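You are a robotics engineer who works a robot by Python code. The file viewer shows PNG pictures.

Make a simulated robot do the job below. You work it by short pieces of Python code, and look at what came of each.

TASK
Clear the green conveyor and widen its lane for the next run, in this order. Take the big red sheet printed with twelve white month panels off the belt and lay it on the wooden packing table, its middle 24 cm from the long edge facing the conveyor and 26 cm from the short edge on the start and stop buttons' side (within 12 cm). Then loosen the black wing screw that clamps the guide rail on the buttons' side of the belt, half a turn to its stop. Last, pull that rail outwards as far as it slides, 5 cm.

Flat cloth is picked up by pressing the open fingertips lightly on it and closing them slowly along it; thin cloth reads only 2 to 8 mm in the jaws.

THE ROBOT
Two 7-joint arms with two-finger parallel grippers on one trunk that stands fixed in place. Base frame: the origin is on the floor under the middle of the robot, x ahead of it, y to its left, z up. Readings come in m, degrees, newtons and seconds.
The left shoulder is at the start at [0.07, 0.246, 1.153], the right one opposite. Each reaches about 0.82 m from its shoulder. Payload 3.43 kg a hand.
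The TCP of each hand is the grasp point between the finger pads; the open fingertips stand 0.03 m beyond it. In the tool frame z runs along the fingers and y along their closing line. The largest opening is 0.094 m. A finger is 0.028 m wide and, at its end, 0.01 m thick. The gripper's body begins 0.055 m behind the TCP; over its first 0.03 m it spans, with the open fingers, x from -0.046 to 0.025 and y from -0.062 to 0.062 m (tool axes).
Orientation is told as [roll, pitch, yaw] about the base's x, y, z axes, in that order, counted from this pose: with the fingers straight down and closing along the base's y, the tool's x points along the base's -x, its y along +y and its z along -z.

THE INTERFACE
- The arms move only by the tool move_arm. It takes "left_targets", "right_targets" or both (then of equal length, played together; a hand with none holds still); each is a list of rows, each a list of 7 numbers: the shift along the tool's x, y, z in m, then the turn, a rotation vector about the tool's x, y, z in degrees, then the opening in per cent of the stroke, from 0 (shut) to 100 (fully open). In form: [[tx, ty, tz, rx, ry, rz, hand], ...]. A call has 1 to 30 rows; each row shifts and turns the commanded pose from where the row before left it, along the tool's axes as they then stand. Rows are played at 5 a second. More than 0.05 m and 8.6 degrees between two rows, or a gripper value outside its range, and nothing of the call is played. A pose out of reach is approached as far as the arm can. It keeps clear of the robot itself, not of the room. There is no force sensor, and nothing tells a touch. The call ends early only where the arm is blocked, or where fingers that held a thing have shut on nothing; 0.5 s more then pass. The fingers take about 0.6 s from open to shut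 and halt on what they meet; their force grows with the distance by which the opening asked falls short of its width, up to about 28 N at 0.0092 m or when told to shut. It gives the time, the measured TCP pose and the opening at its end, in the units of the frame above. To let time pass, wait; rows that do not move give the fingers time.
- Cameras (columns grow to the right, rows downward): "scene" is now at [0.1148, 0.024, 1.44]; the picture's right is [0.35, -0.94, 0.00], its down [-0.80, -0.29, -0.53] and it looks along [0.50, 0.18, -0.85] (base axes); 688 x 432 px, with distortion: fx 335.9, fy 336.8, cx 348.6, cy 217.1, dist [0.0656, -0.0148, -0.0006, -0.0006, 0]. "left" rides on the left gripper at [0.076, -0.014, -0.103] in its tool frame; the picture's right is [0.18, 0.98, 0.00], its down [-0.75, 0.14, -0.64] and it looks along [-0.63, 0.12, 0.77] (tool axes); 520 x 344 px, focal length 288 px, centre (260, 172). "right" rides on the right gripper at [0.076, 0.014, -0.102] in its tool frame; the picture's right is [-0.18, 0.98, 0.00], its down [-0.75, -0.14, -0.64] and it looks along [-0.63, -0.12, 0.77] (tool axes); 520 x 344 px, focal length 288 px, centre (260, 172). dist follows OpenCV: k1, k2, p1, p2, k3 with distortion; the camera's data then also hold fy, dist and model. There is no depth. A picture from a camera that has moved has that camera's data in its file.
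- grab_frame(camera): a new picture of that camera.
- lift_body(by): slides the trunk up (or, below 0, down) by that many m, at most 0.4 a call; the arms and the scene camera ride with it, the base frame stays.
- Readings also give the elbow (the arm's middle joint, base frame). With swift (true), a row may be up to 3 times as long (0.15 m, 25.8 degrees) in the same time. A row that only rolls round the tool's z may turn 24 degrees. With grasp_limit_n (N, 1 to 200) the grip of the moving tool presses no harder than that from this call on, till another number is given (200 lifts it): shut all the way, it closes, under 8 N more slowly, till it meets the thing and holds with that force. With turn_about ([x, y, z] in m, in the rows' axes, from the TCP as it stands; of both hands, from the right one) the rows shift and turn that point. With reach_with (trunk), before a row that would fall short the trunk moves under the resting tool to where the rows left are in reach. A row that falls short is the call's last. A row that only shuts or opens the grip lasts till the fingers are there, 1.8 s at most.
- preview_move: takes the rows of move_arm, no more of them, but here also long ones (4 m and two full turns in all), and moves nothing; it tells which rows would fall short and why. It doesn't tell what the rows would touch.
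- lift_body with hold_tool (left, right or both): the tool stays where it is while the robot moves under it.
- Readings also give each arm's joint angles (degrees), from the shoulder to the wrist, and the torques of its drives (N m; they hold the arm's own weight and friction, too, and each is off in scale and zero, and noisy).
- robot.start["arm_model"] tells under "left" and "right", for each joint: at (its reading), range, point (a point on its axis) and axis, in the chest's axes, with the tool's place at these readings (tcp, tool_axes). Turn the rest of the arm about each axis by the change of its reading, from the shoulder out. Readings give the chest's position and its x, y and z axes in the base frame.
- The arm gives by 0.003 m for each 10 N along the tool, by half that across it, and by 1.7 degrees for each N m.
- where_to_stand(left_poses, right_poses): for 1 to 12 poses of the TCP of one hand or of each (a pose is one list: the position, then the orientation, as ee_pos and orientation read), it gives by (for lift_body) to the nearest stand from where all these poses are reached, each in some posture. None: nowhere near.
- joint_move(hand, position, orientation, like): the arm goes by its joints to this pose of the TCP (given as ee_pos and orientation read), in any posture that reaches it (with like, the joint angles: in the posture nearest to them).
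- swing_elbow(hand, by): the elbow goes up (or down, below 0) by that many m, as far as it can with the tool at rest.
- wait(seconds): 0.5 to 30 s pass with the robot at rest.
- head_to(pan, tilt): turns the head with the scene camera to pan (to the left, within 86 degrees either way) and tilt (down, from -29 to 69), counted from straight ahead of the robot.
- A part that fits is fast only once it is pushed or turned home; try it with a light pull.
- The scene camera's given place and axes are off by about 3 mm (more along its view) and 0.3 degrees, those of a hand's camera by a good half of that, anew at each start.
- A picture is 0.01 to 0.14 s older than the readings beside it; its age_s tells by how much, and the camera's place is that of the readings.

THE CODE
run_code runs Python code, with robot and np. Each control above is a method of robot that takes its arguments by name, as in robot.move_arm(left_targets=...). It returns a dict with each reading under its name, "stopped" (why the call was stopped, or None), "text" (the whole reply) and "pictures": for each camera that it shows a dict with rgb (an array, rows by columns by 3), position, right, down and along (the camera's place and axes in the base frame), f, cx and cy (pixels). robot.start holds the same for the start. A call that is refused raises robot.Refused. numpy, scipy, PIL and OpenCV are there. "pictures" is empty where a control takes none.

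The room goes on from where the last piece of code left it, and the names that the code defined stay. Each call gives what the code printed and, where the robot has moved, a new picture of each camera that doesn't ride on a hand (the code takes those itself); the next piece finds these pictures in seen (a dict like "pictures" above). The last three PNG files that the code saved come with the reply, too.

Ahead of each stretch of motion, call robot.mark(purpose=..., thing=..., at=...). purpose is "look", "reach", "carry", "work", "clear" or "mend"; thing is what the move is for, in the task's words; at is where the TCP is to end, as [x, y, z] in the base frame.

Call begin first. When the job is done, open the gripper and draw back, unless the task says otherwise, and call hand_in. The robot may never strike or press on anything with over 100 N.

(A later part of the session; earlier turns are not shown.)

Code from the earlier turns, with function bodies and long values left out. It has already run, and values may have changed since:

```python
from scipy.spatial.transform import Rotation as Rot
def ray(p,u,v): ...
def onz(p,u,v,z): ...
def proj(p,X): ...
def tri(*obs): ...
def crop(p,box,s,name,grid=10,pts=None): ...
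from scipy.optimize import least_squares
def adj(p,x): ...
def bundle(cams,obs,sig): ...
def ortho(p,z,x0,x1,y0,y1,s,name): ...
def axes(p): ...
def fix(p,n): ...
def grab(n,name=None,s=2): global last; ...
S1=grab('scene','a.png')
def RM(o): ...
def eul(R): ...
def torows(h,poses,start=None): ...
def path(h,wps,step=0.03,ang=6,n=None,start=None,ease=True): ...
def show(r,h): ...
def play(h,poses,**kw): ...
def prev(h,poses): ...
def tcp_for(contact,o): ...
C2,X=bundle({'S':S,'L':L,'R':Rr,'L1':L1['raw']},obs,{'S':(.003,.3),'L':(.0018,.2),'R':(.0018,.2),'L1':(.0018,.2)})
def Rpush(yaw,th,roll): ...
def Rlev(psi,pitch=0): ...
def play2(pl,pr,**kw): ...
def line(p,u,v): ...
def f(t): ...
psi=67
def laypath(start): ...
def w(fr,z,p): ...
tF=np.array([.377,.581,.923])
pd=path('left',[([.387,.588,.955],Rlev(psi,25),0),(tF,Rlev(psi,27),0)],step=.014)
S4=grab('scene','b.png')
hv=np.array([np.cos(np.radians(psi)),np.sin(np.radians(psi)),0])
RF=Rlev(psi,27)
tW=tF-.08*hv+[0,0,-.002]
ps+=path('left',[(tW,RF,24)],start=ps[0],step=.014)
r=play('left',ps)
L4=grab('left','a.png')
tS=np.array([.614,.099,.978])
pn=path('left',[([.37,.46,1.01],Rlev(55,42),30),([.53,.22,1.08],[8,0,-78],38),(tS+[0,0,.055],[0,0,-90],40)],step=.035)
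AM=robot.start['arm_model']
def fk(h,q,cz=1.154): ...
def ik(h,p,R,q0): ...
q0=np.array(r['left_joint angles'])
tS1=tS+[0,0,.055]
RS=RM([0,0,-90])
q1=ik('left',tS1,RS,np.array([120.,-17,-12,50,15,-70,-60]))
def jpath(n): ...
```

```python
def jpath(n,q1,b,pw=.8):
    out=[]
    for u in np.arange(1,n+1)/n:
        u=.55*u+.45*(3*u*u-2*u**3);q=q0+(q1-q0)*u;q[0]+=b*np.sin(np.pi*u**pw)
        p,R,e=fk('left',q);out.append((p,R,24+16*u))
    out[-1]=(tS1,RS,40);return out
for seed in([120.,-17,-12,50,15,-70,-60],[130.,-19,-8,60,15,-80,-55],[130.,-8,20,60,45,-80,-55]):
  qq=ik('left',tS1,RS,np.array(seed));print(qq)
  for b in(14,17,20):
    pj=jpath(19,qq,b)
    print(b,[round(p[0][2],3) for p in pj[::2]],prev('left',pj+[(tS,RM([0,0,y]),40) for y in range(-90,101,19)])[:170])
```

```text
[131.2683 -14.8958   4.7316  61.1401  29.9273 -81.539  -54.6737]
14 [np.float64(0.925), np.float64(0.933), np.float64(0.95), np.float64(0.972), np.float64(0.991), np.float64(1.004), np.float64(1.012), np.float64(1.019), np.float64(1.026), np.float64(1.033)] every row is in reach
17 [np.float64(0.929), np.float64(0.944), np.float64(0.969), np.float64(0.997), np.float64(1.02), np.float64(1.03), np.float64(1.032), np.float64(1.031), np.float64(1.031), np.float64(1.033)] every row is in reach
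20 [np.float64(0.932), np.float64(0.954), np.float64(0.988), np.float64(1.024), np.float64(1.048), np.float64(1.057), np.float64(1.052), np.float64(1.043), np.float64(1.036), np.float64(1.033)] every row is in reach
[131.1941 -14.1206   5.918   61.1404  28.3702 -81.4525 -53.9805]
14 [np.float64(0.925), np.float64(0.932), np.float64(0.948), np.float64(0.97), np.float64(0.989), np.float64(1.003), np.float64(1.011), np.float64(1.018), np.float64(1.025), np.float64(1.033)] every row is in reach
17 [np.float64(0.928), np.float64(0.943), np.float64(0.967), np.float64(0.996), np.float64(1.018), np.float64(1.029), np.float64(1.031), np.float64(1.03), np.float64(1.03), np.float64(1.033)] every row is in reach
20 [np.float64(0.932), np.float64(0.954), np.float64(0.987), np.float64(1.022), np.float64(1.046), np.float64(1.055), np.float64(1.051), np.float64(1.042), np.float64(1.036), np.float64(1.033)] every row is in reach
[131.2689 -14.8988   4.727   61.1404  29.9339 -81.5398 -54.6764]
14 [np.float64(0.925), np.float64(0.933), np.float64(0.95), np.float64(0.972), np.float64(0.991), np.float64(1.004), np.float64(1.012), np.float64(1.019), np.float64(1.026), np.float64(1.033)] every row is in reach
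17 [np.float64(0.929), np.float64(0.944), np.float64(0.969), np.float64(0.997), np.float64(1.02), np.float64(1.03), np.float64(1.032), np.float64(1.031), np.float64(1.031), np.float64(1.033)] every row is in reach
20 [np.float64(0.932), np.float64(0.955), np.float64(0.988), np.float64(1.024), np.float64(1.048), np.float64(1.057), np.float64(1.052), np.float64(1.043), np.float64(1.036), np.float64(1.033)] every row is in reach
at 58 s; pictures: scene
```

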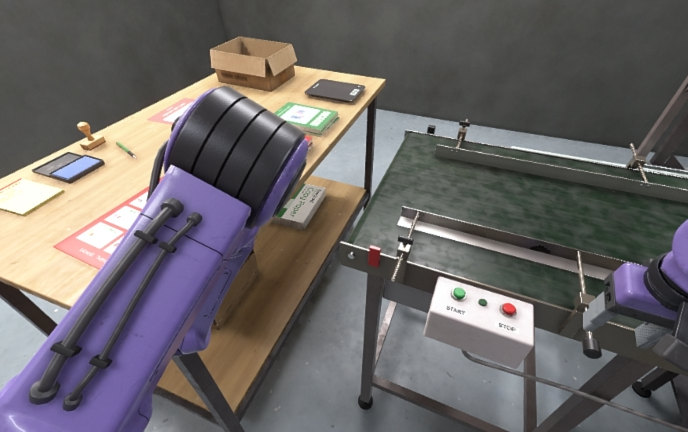

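```python
pj=jpath(19,q1,20);print(prev('left',pj))
robot.mark(purpose='reach',thing='black wing screw',at=tS.tolist())
r=play('left',pj)
L5=grab('left','a.png');S5=grab('scene');ortho(S5,0.882,0.2,1.2,0.0,1.2,1000,'b.png')
```

```text
every row is in reach
t 62.3 stopped None | pos [0.6168, 0.0999, 1.0331] ori [0.1, 0.1, -89.9] w 0.0383 | cmd [0.614 0.099 1.033]
   q [130.8, -12.0, 8.9, 60.7, 24.3, -81.6, -52.0] tau [16.32, 1.77, -0.48, -7.63, -0.04, -0.16, 0.0] elbow [0.3073, 0.1815, 1.3148] chest z 1.1527
["left joints allow a turn about the tool's z of: [160.0, -60.0]"]
at 62 s; pictures: scene, a.png, b.png
```

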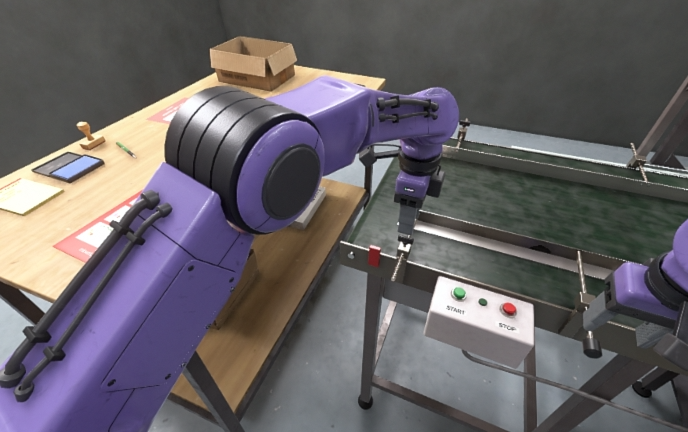

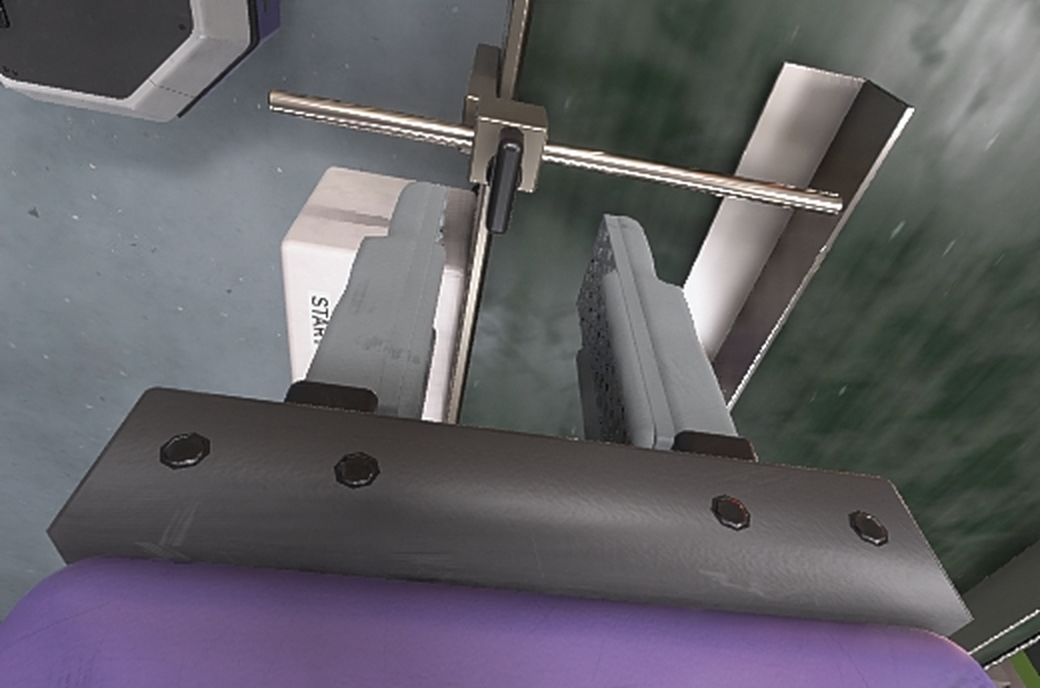

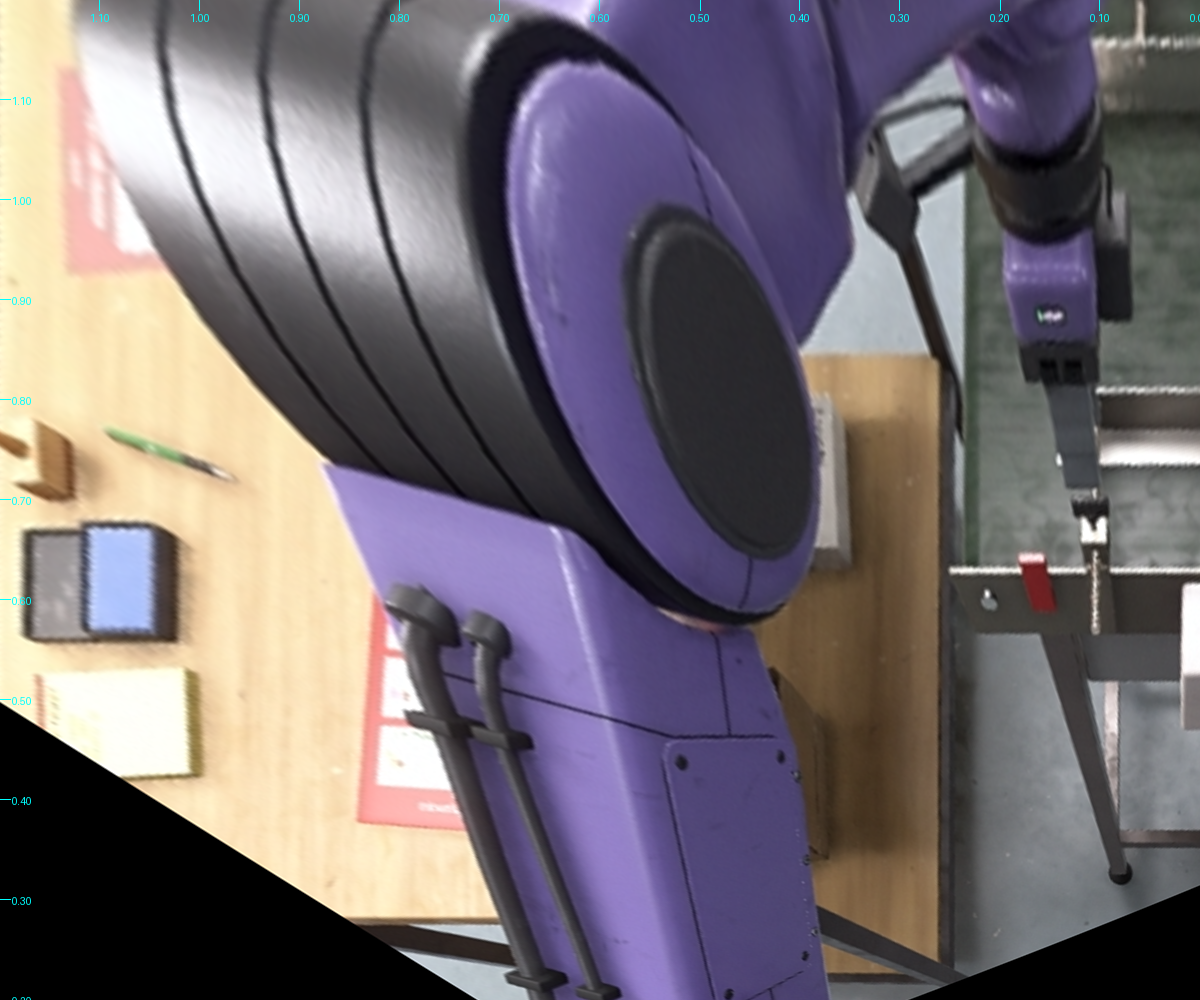

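```python
crop(L5,(215,30,295,130),10,'a.png',5)
for sgn in(1,):
    print(prev('left',[(tS,RS,40)]+[(tS,RM([0,0,-90+sgn*a]),0) for a in range(0,191,10)]))
print(tri((L5,238.5,58.5),(C2['L'],49,102.5),(C2['R'],443.3,83),(C2['S'],390,139.5)))
print(onz(L5,238.5,58.5,.940),onz(L5,273.5,65,.940),onz(L5,267,96,.940),onz(L5,235,90,.94))
print(onz(L5,256.5,72,.969),onz(L5,249,116,.969))
```

```text
every row is in reach
(array([0.6018, 0.1105, 0.941 ]), [0.0014, 0.001, 0.0006, 0.0007])
[0.6004 0.1105 0.94  ] [0.6243 0.1106 0.94  ] [0.6245 0.0879 0.94  ] [0.601  0.0881 0.94  ]
[0.6121 0.1146 0.969 ] [0.6124 0.0853 0.969 ]
at 62 s; pictures: scene, a.png
```

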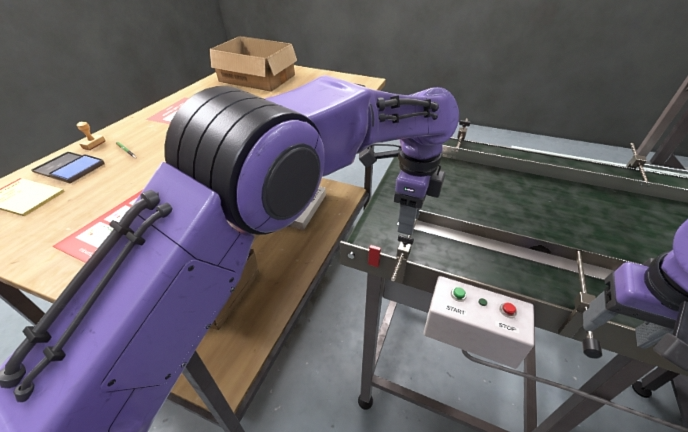

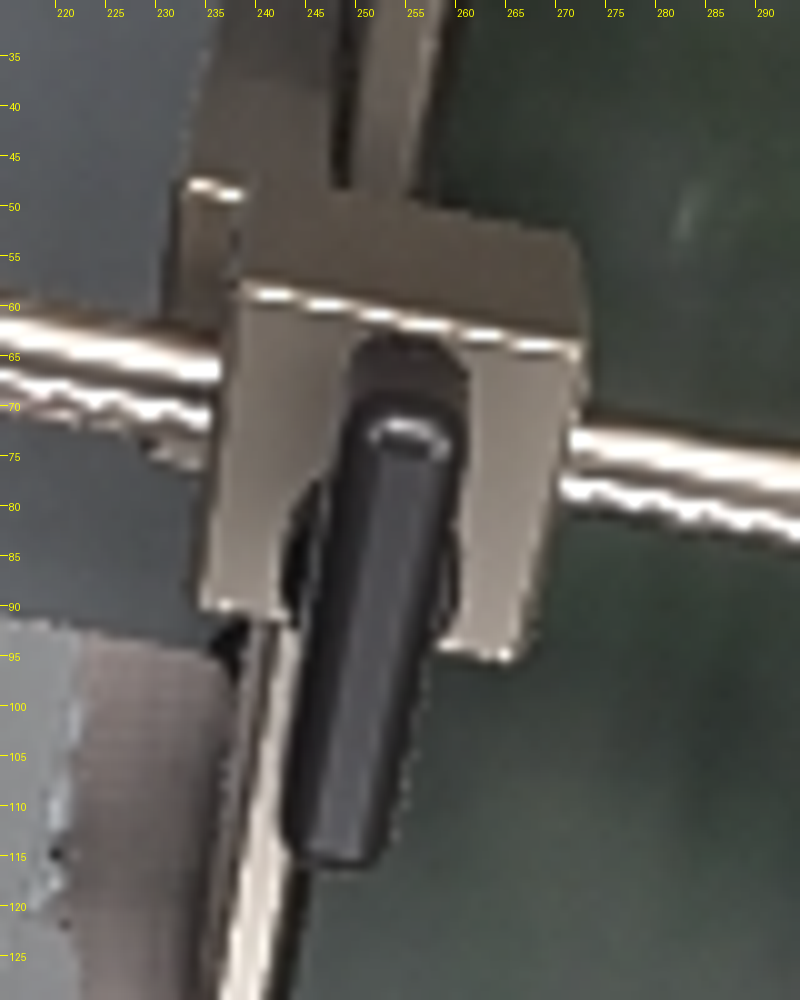

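```python
tS=np.array([.613,.0995,.986])
robot.mark(purpose='reach',thing='black wing screw',at=tS.tolist())
r=play('left',path('left',[(tS,RS,28)],step=.014))
L5=grab('left','a.png')
e=np.array(r['left_ee_pos'])-[.6135,.0995,.986];print('err',e)
if np.linalg.norm(e)<.004:
    tS=tS-np.r_[e[:2]*.6,0]
    r=play('left',[(tS,RS,12),(tS,RS,0)])
L6=grab('left','b.png');S5=grab('scene');crop(S5,(360,180,460,290),8,'c.png')
```

```text
t 63.7 stopped None | pos [0.615, 0.1007, 0.9851] ori [-0.1, 0.2, -90.0] w 0.0252 | cmd [0.613  0.0995 0.986 ]
   q [126.9, -12.6, 8.1, 62.4, 21.9, -74.9, -54.5] tau [16.94, 2.31, -0.61, -6.94, -0.08, -0.09, -0.02] elbow [0.314, 0.1812, 1.2988] chest z 1.1527
["left joints allow a turn about the tool's z of: [150.0, -60.0]"]
err [ 0.0015  0.0012 -0.0009]
t 64.5 stopped None | pos [0.6118, 0.1011, 0.9851] ori [-0.2, 0.2, -90.0] w 0.0119 | cmd [0.6121 0.0988 0.986 ]
   q [127.1, -12.7, 8.2, 62.8, 21.9, -74.9, -54.4] tau [17.85, 1.29, 0.15, -8.55, 0.03, 0.95, -0.05] elbow [0.3147, 0.1776, 1.2974] chest z 1.1531
["left joints allow a turn about the tool's z of: [160.0, -60.0]"]
at 65 s; pictures: scene, a.png, b.png, c.png
```

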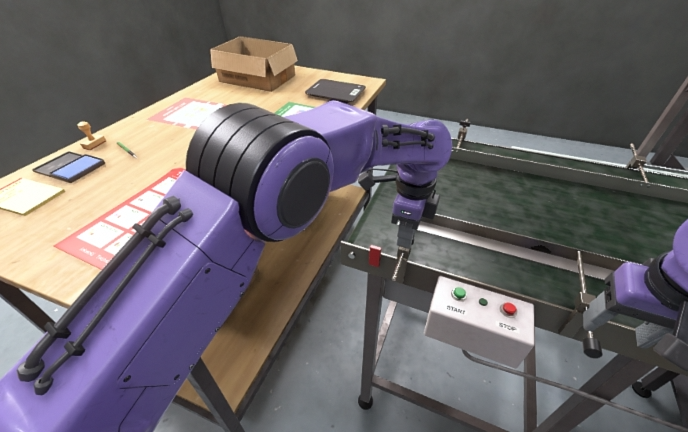

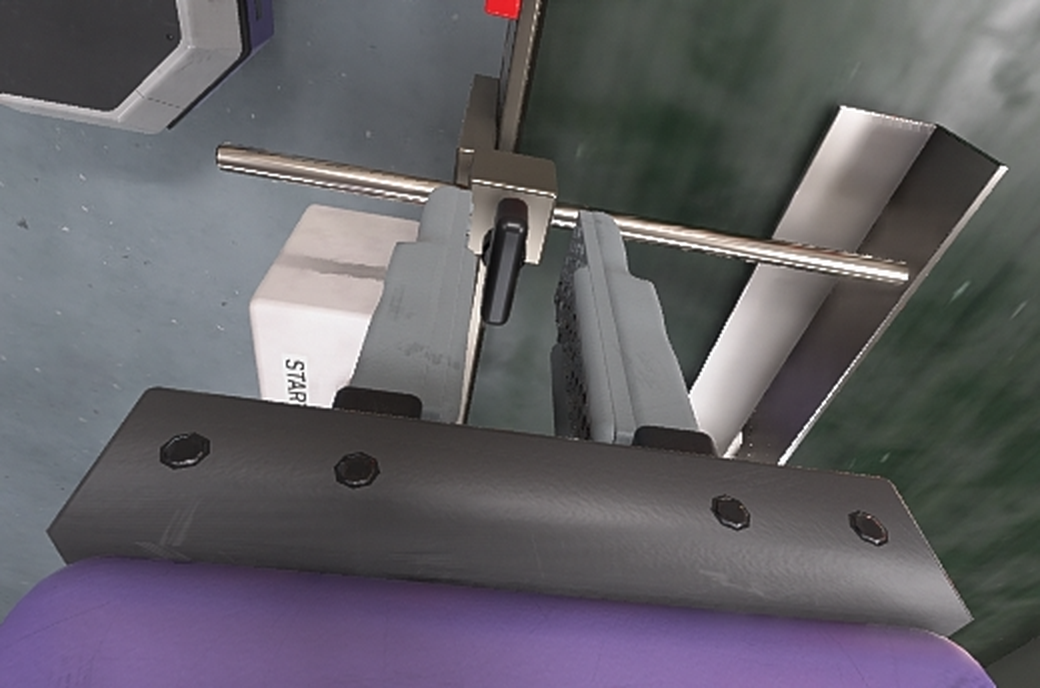

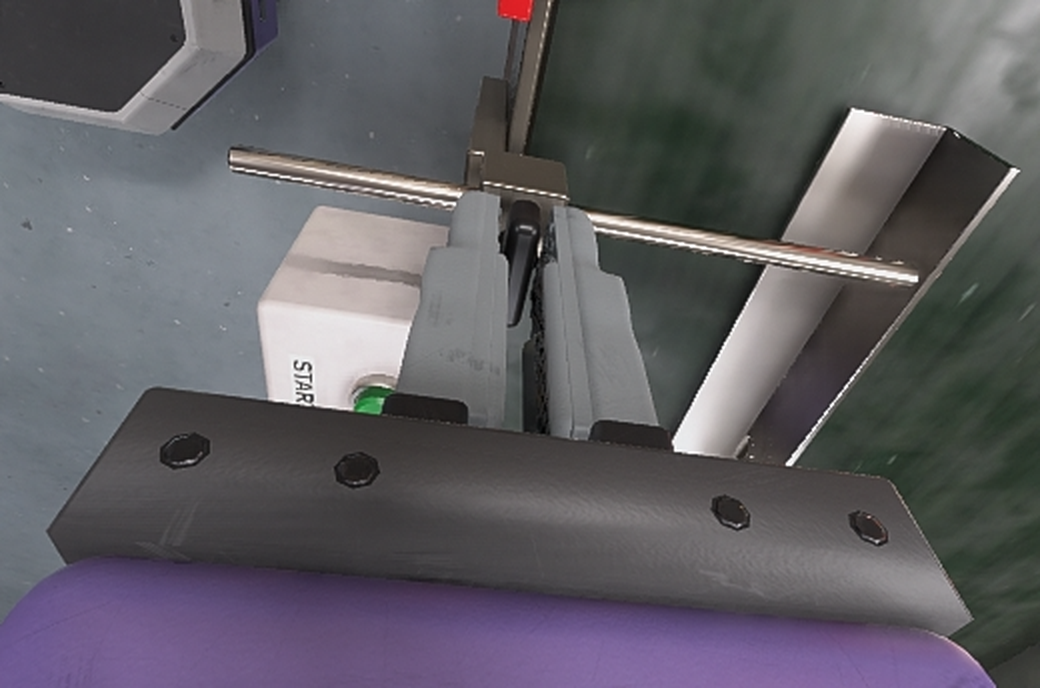

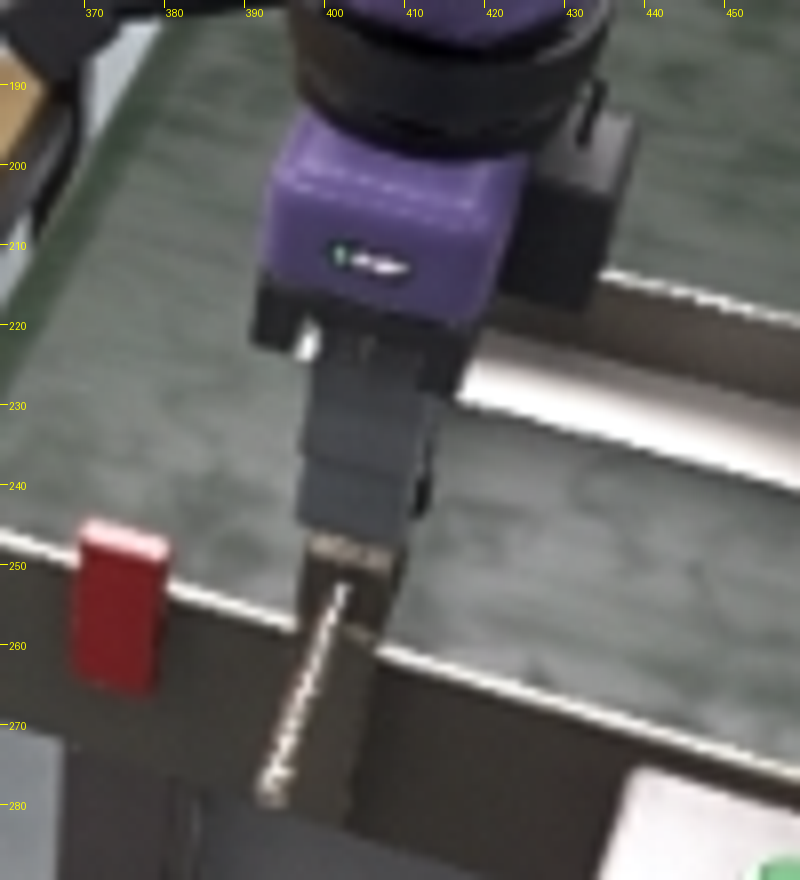

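```python
tS=np.array([.612,.0995,.9858])
def turn(a): return [(tS,RM([0,0,-90+x]),0) for x in a]
pv=prev('left',turn([5,10,16]+list(range(28,193,12))));print(pv)
robot.mark(purpose='work',thing='black wing screw',at=tS.tolist())
if pv.startswith('every'):
    r=play('left',turn([5,10,16]))
L6=grab('left','a.png')
```

```text
every row is in reach
t 65.7 stopped None | pos [0.6116, 0.1008, 0.9851] ori [0.0, 0.4, -75.5] w 0.0121 | cmd [0.612  0.0995 0.9858]
   q [127.4, -12.9, 8.0, 63.4, 21.8, -74.3, -40.1] tau [17.28, 2.11, -1.2, -8.46, 0.47, 0.87, 0.86] elbow [0.3133, 0.1794, 1.2989] chest z 1.1548
["left joints allow a turn about the tool's z of: [170.0, -60.0]"]
at 66 s; pictures: scene, a.png
```

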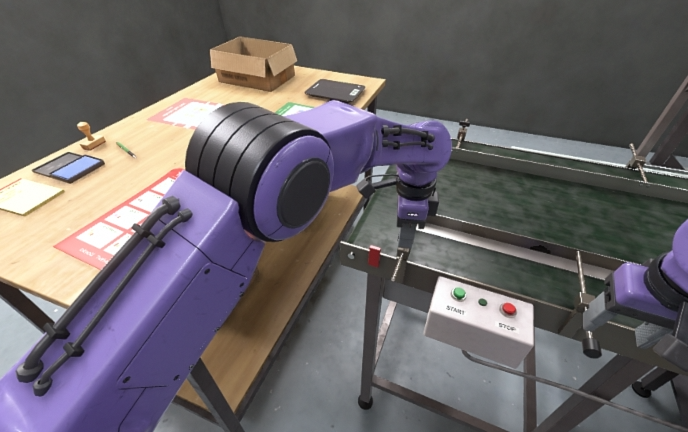

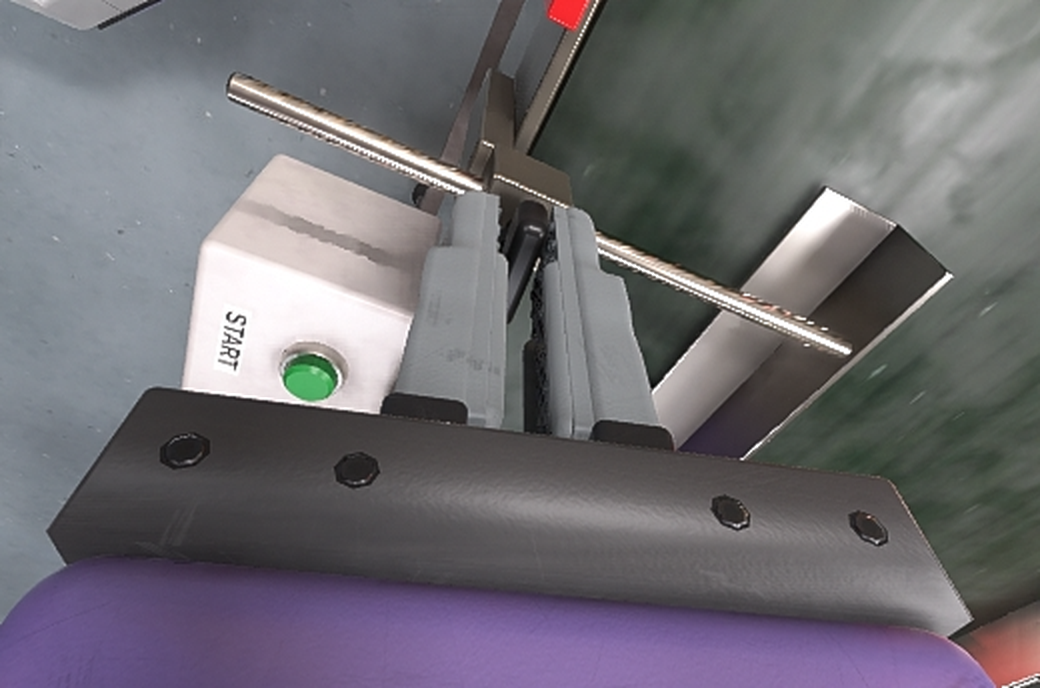

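```python
q=dict(L6);q['rgb']=(255*(L6['rgb']/255.)**.6).astype('u1');ortho(q,0.969,.575,.65,.06,.14,10000,'a.png')
q=dict(L5);q['rgb']=(255*(L5['rgb']/255.)**.6).astype('u1');ortho(q,0.969,.575,.65,.06,.14,10000,'b.png')
```

```text
at 66 s; pictures: a.png, b.png
```

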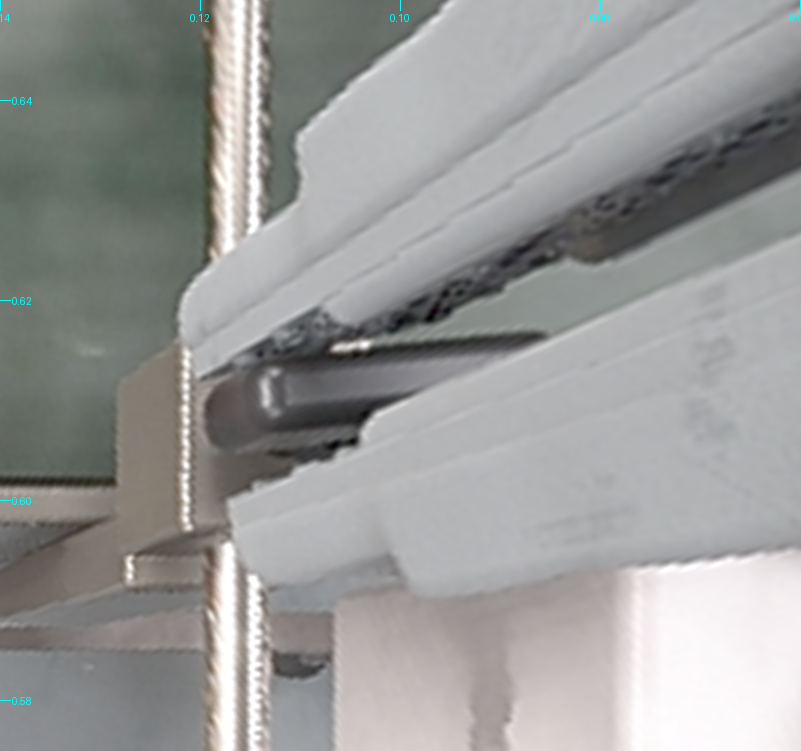

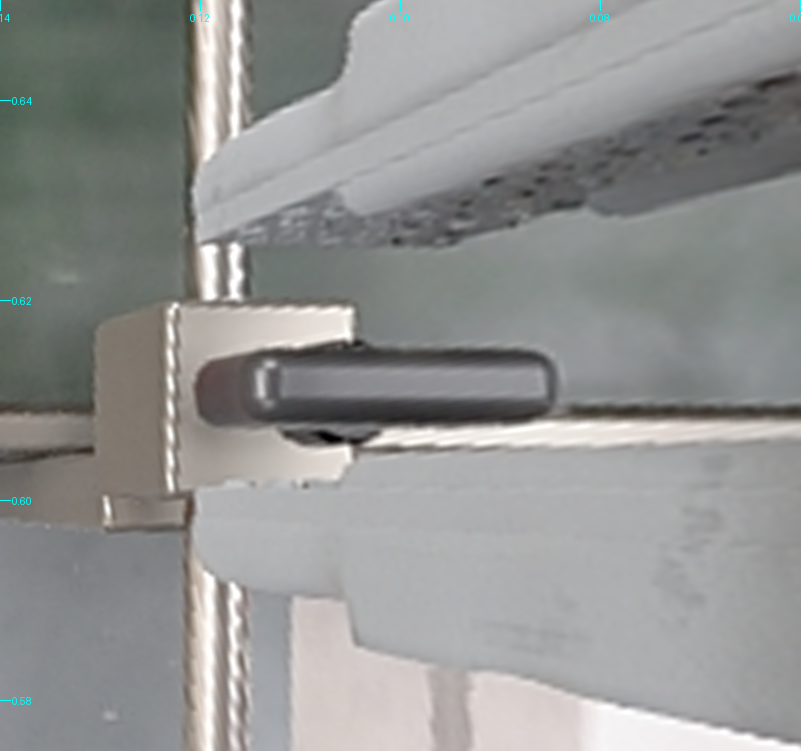

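```python
r=play('left',turn([22,29,36]))
if r['left_grip_width']<.0135 and abs(r['left_joint torques'][6])<1.1 and not r['stopped']:
    r=play('left',turn([45]+list(range(57,170,12))+[174,180]))
L6=grab('left','a.png')
q=dict(L6);q['rgb']=(255*(L6['rgb']/255.)**.6).astype('u1');ortho(q,0.969,.575,.65,.06,.14,10000,'b.png')
```

```text
t 66.8 stopped None | pos [0.6113, 0.1008, 0.9851] ori [-0.1, 0.4, -55.2] w 0.0122 | cmd [0.612  0.0995 0.9858]
   q [127.5, -13.4, 7.3, 63.3, 23.0, -74.7, -20.1] tau [18.07, 2.54, -0.97, -8.94, 0.48, 0.96, 0.57] elbow [0.3117, 0.1768, 1.3027] chest z 1.153
["left joints allow a turn about the tool's z of: [190.0, -50.0]"]
t 69.9 stopped None | pos [0.6127, 0.0991, 0.9862] ori [0.0, 0.0, 89.7] w 0.0118 | cmd [0.612  0.0995 0.9858]
   q [127.4, -12.4, 8.7, 63.6, 21.3, -73.9, 125.2] tau [17.75, 3.47, -1.8, -7.59, -0.7, 0.26, 0.07] elbow [0.311, 0.1763, 1.2993] chest z 1.1524
["left joints allow a turn about the tool's z of: [340.0, -50.0]"]
at 70 s; pictures: scene, a.png, b.png
```

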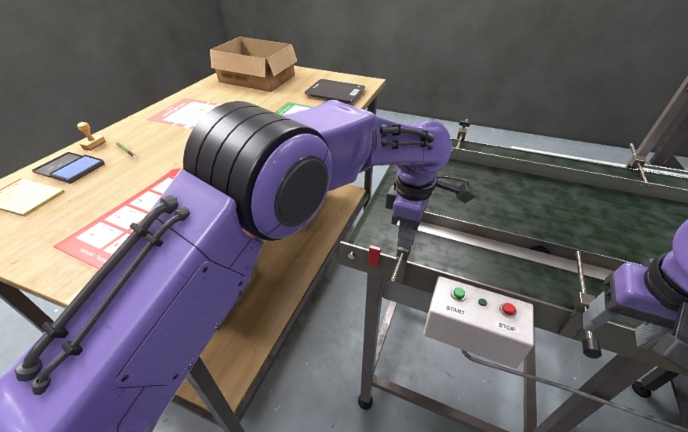

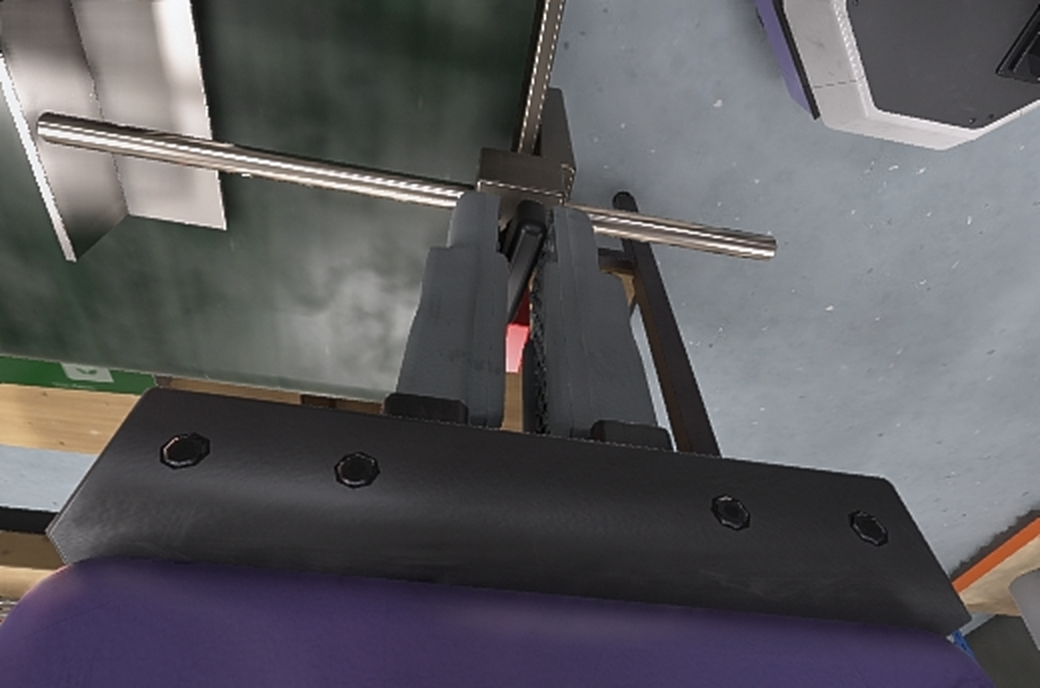

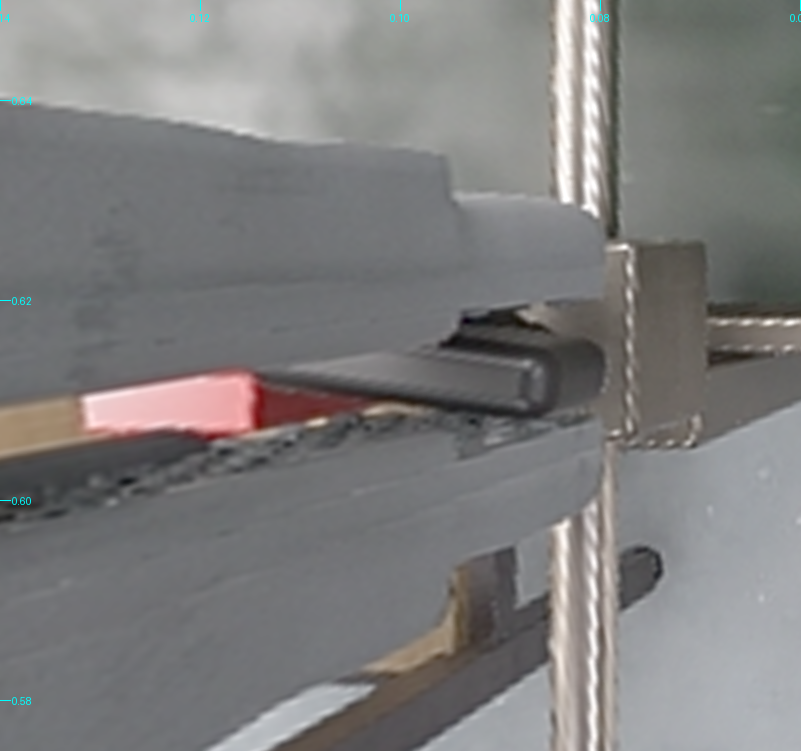

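```python
r=play('left',turn([185,188.5,190.5]))
L6=grab('left','a.png')
q=dict(L6);q['rgb']=(255*(L6['rgb']/255.)**.6).astype('u1');ortho(q,0.969,.575,.65,.06,.14,10000,'b.png')
R5=grab('right');crop(R5,(215,25,315,185),7,'c.png',5)
```

```text
t 70.9 stopped None | pos [0.6128, 0.0993, 0.9862] ori [0.0, 0.1, 98.5] w 0.012 | cmd [0.612  0.0995 0.9858]
   q [127.3, -13.5, 7.1, 63.2, 23.6, -74.3, 132.9] tau [17.42, 3.51, -1.98, -8.48, 0.22, 1.16, 0.99] elbow [0.3116, 0.1748, 1.3003] chest z 1.1524
["left joints allow a turn about the tool's z of: [350.0, -40.0]"]
at 71 s; pictures: scene, a.png, b.png, c.png
```

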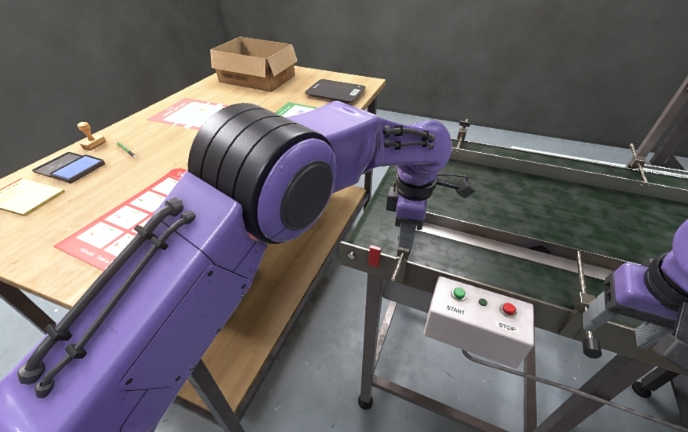

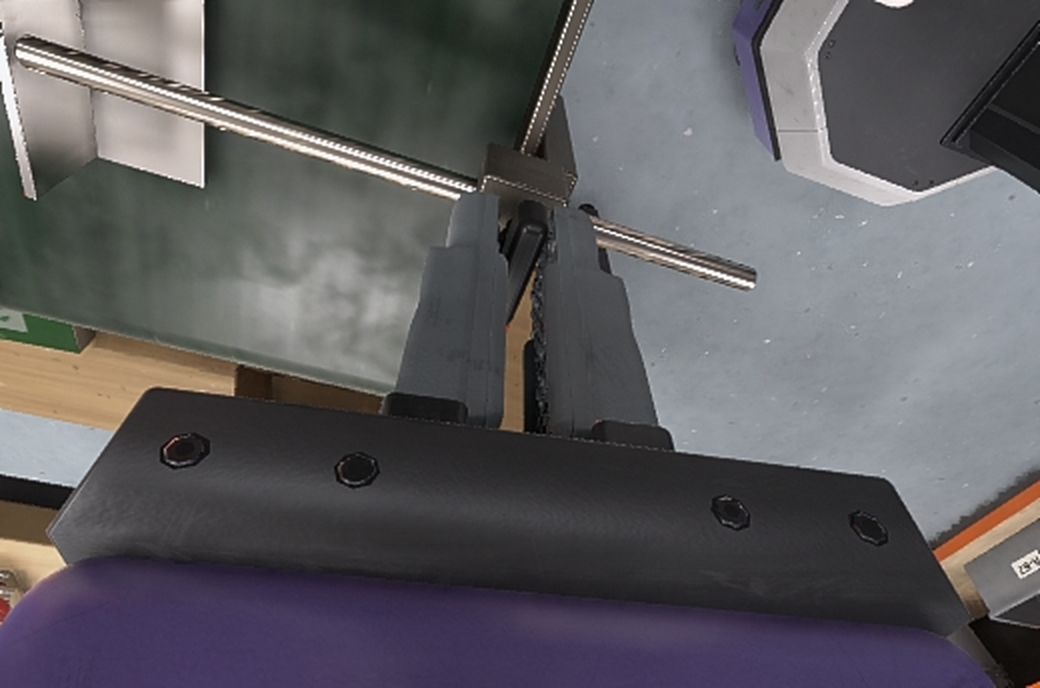

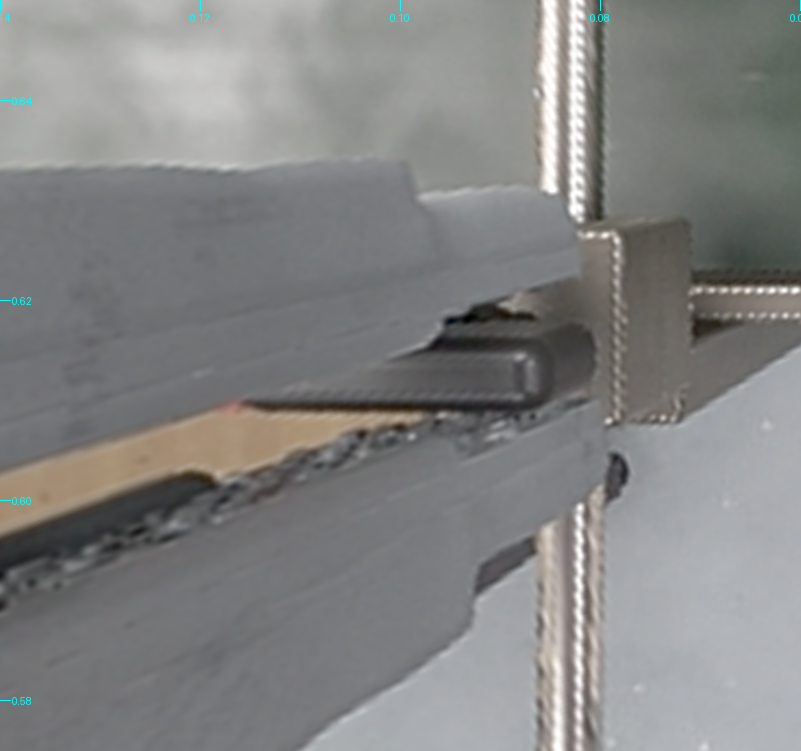

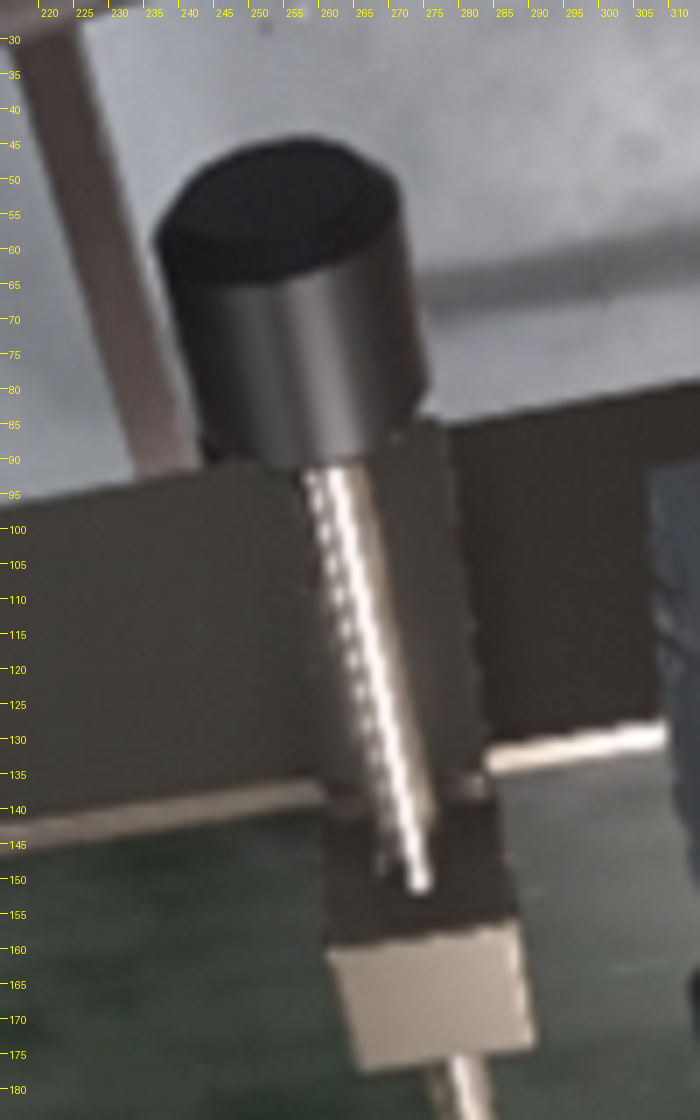

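```python
print('knob end',tri((R5,254.3,54.7),(C2['S'],569,229),(C2['R'],187,63.5)),'block',tri((R5,276,166.5),(C2['S'],574.3,181),(C2['R'],207.7,130.5)))
print(onz(R5,254.3,54.7,.930),onz(R5,259,83,.930))
tU=np.array([.61,.11,1.09])
robot.mark(purpose='clear',thing='black wing screw',at=tU.tolist())
ps=[(tS,RM([0,0,100.5]),35)];ps+=path('left',[(tS+[0,0,.04],[0,0,99],40),(tU,[0,0,95],50)],start=ps[0],step=.025)
print(prev('left',ps))
r=play('left',ps)
L7=grab('left','a.png')
```

```text
knob end (array([ 0.5127, -0.2302,  0.9339]), [0.0002, 0.0002, 0.0003]) block (array([ 0.6127, -0.2311,  0.9433]), [0.0003, 0.0003, 0.0001])
[ 0.515  -0.2306  0.93  ] [ 0.5361 -0.2315  0.93  ]
every row is in reach
t 73.1 stopped None | pos [0.6117, 0.1098, 1.0887] ori [-0.1, 0.0, 94.9] w 0.0479 | cmd [0.61 0.11 1.09]
   q [135.7, -10.7, 9.2, 59.5, 27.4, -89.5, 134.9] tau [15.82, 1.7, -0.64, -7.87, -0.07, -0.13, 0.04] elbow [0.2885, 0.1867, 1.3372] chest z 1.1537
["left joints allow a turn about the tool's z of: [360.0, -40.0]"]
at 73 s; pictures: scene, a.png
```

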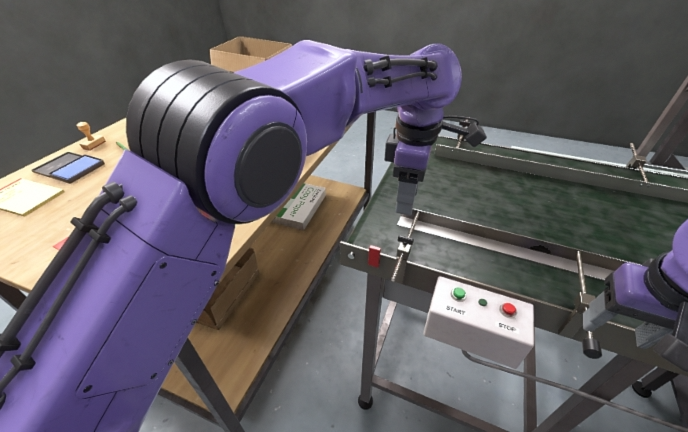

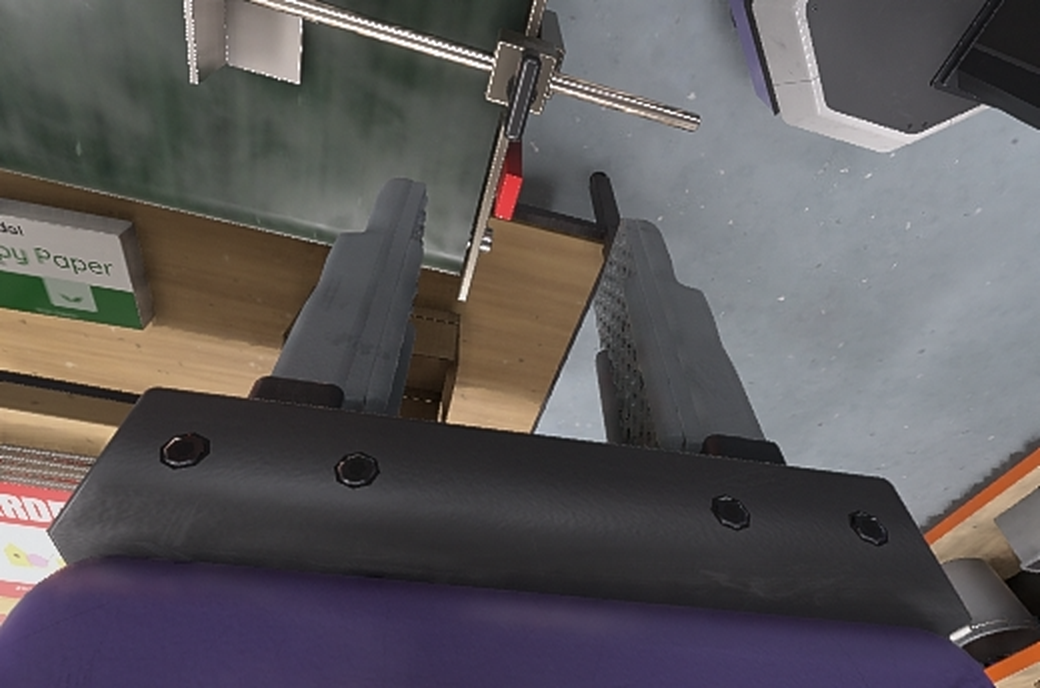

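```python
RK=RM([0,-10,0]);tK=np.array([.523,-.2305,.943])
robot.mark(purpose='reach',thing='guide rail',at=tK.tolist())
ps=path('right',[(tK,RK,48)],step=.016)
print(prev('right',ps+[(tK-[.056,0,0],RK,0),(tK+[-.06,0,.1],RK,0)]))
r=play('right',ps+[(tK,RK,0)])
x0=r['right_ee_pos'][0]
R6=grab('right','a.png');S6=grab('scene');L7=grab('left')
```

```text
every row is in reach
t 75.2 stopped None | pos [0.5232, -0.2292, 0.9437] ori [0.2, -9.9, 0.0] w 0.0234 | cmd [ 0.523  -0.2305  0.943 ]
   q [142.9, 16.6, 13.2, 106.9, -29.3, -39.4, 41.6] tau [17.36, -1.61, 2.19, -7.04, 0.32, -0.14, 0.02] elbow [0.2626, -0.3226, 1.3591] chest z 1.1537
["right joints allow a turn about the tool's z of: [180.0, -250.0]"]
at 75 s; pictures: scene, a.png
```

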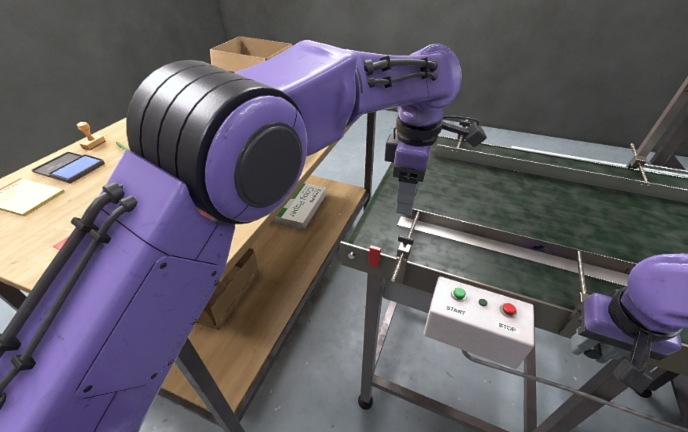

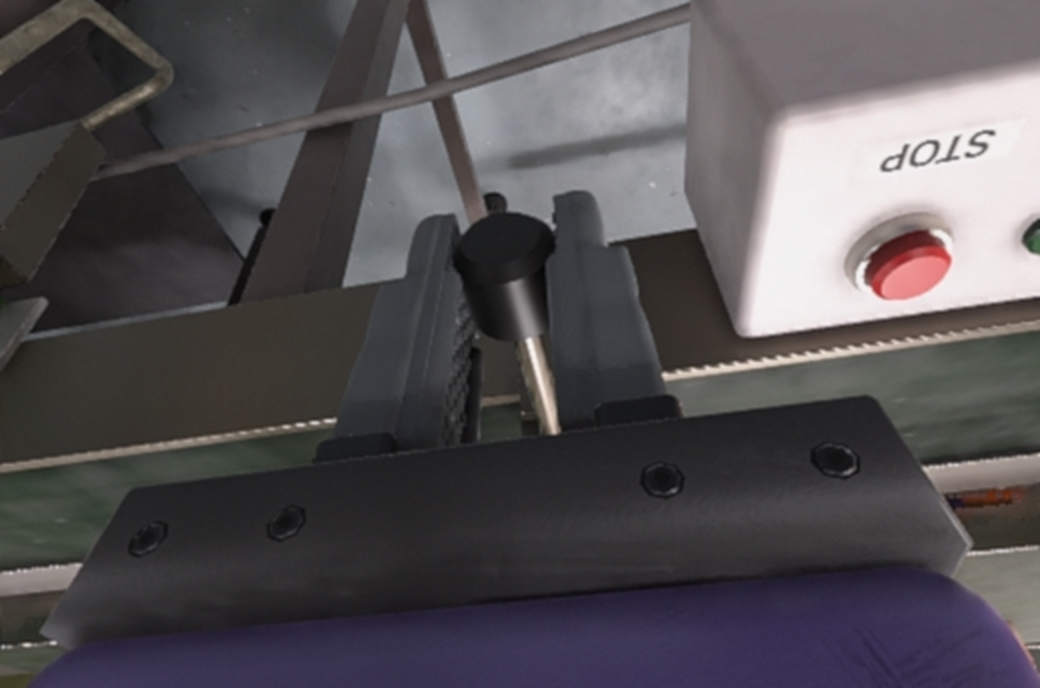

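```python
tK=np.array([.523,-.2298,.9433])
robot.mark(purpose='work',thing='guide rail',at=(tK-[.05,0,0]).tolist())
def pull(ds): return [(tK-[d,0,0],RK,0) for d in ds]
r=play('right',pull([.004,.009]))
if x0-r['right_ee_pos'][0]>.004 and not r['stopped']:
    r=play('right',pull([.016,.024,.032,.04,.046,.05,.052]))
print('moved',x0-r['right_ee_pos'][0])
R7=grab('right','a.png');L8=grab('left','b.png');S7=grab('scene')
```

```text
t 76.2 stopped None | pos [0.5186, -0.2294, 0.9437] ori [0.1, -10.2, -0.1] w 0.0234 | cmd [ 0.514  -0.2298  0.9433]
   q [144.0, 17.1, 13.1, 108.8, -31.1, -38.6, 43.0] tau [17.11, -1.26, 1.19, -1.93, 0.49, -0.81, 0.05] elbow [0.2587, -0.3264, 1.3601] chest z 1.1525
["right joints allow a turn about the tool's z of: [180.0, -250.0]"]
t 77.9 stopped None | pos [0.4747, -0.2302, 0.9434] ori [0.3, -10.5, 0.0] w 0.0234 | cmd [ 0.471  -0.2298  0.9433]
   q [150.2, 15.8, 10.1, 119.1, -33.7, -32.5, 44.4] tau [15.18, -1.88, 0.68, -0.8, 0.51, -0.73, 0.04] elbow [0.2319, -0.3207, 1.3814] chest z 1.1525
["right joints allow a turn about the tool's z of: [180.0, -250.0]"]
moved 0.04849999999999999
at 78 s; pictures: scene, a.png, b.png
```

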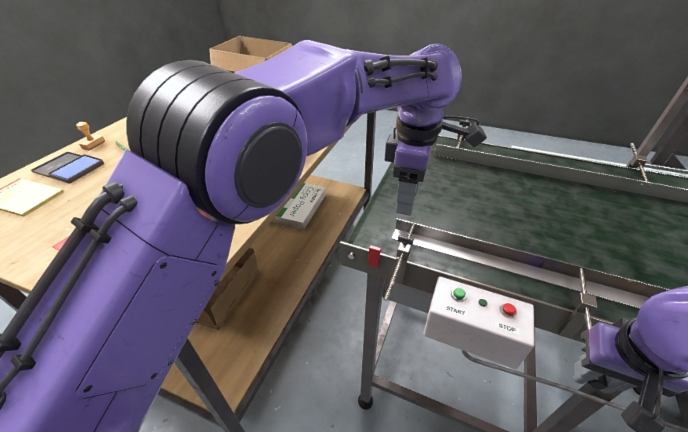

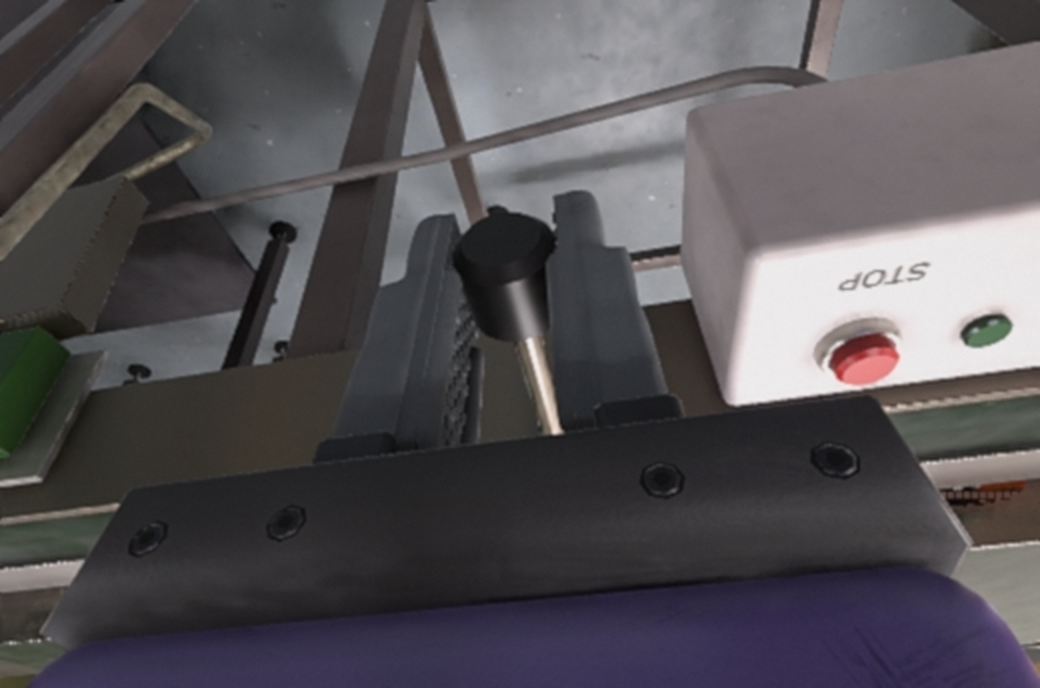

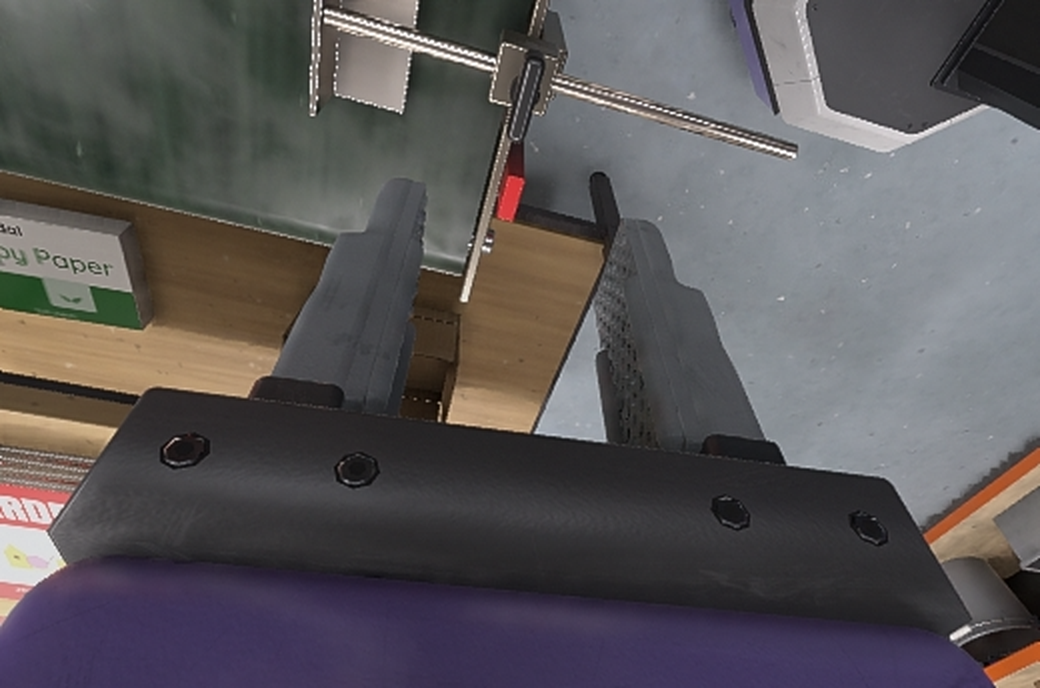

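```python
r=play('right',pull([.0545,.0565]))
print('moved',x0-r['right_ee_pos'][0])
L9=grab('left');crop(L9,(235,5,415,95),7,'a.png',10);crop(L7,(235,5,415,95),7,'b.png',10)
```

```text
t 78.7 stopped None | pos [0.474, -0.2302, 0.9438] ori [0.3, -10.5, 0.0] w 0.0234 | cmd [ 0.4665 -0.2298  0.9433]
   q [150.7, 15.6, 9.9, 119.8, -33.8, -32.0, 44.6] tau [12.01, -0.17, 1.45, 3.46, 0.98, -1.55, -0.1] elbow [0.2338, -0.3198, 1.3861] chest z 1.1515
["right joints allow a turn about the tool's z of: [190.0, -250.0]"]
moved 0.04920000000000002
at 79 s; pictures: scene, a.png, b.png
```

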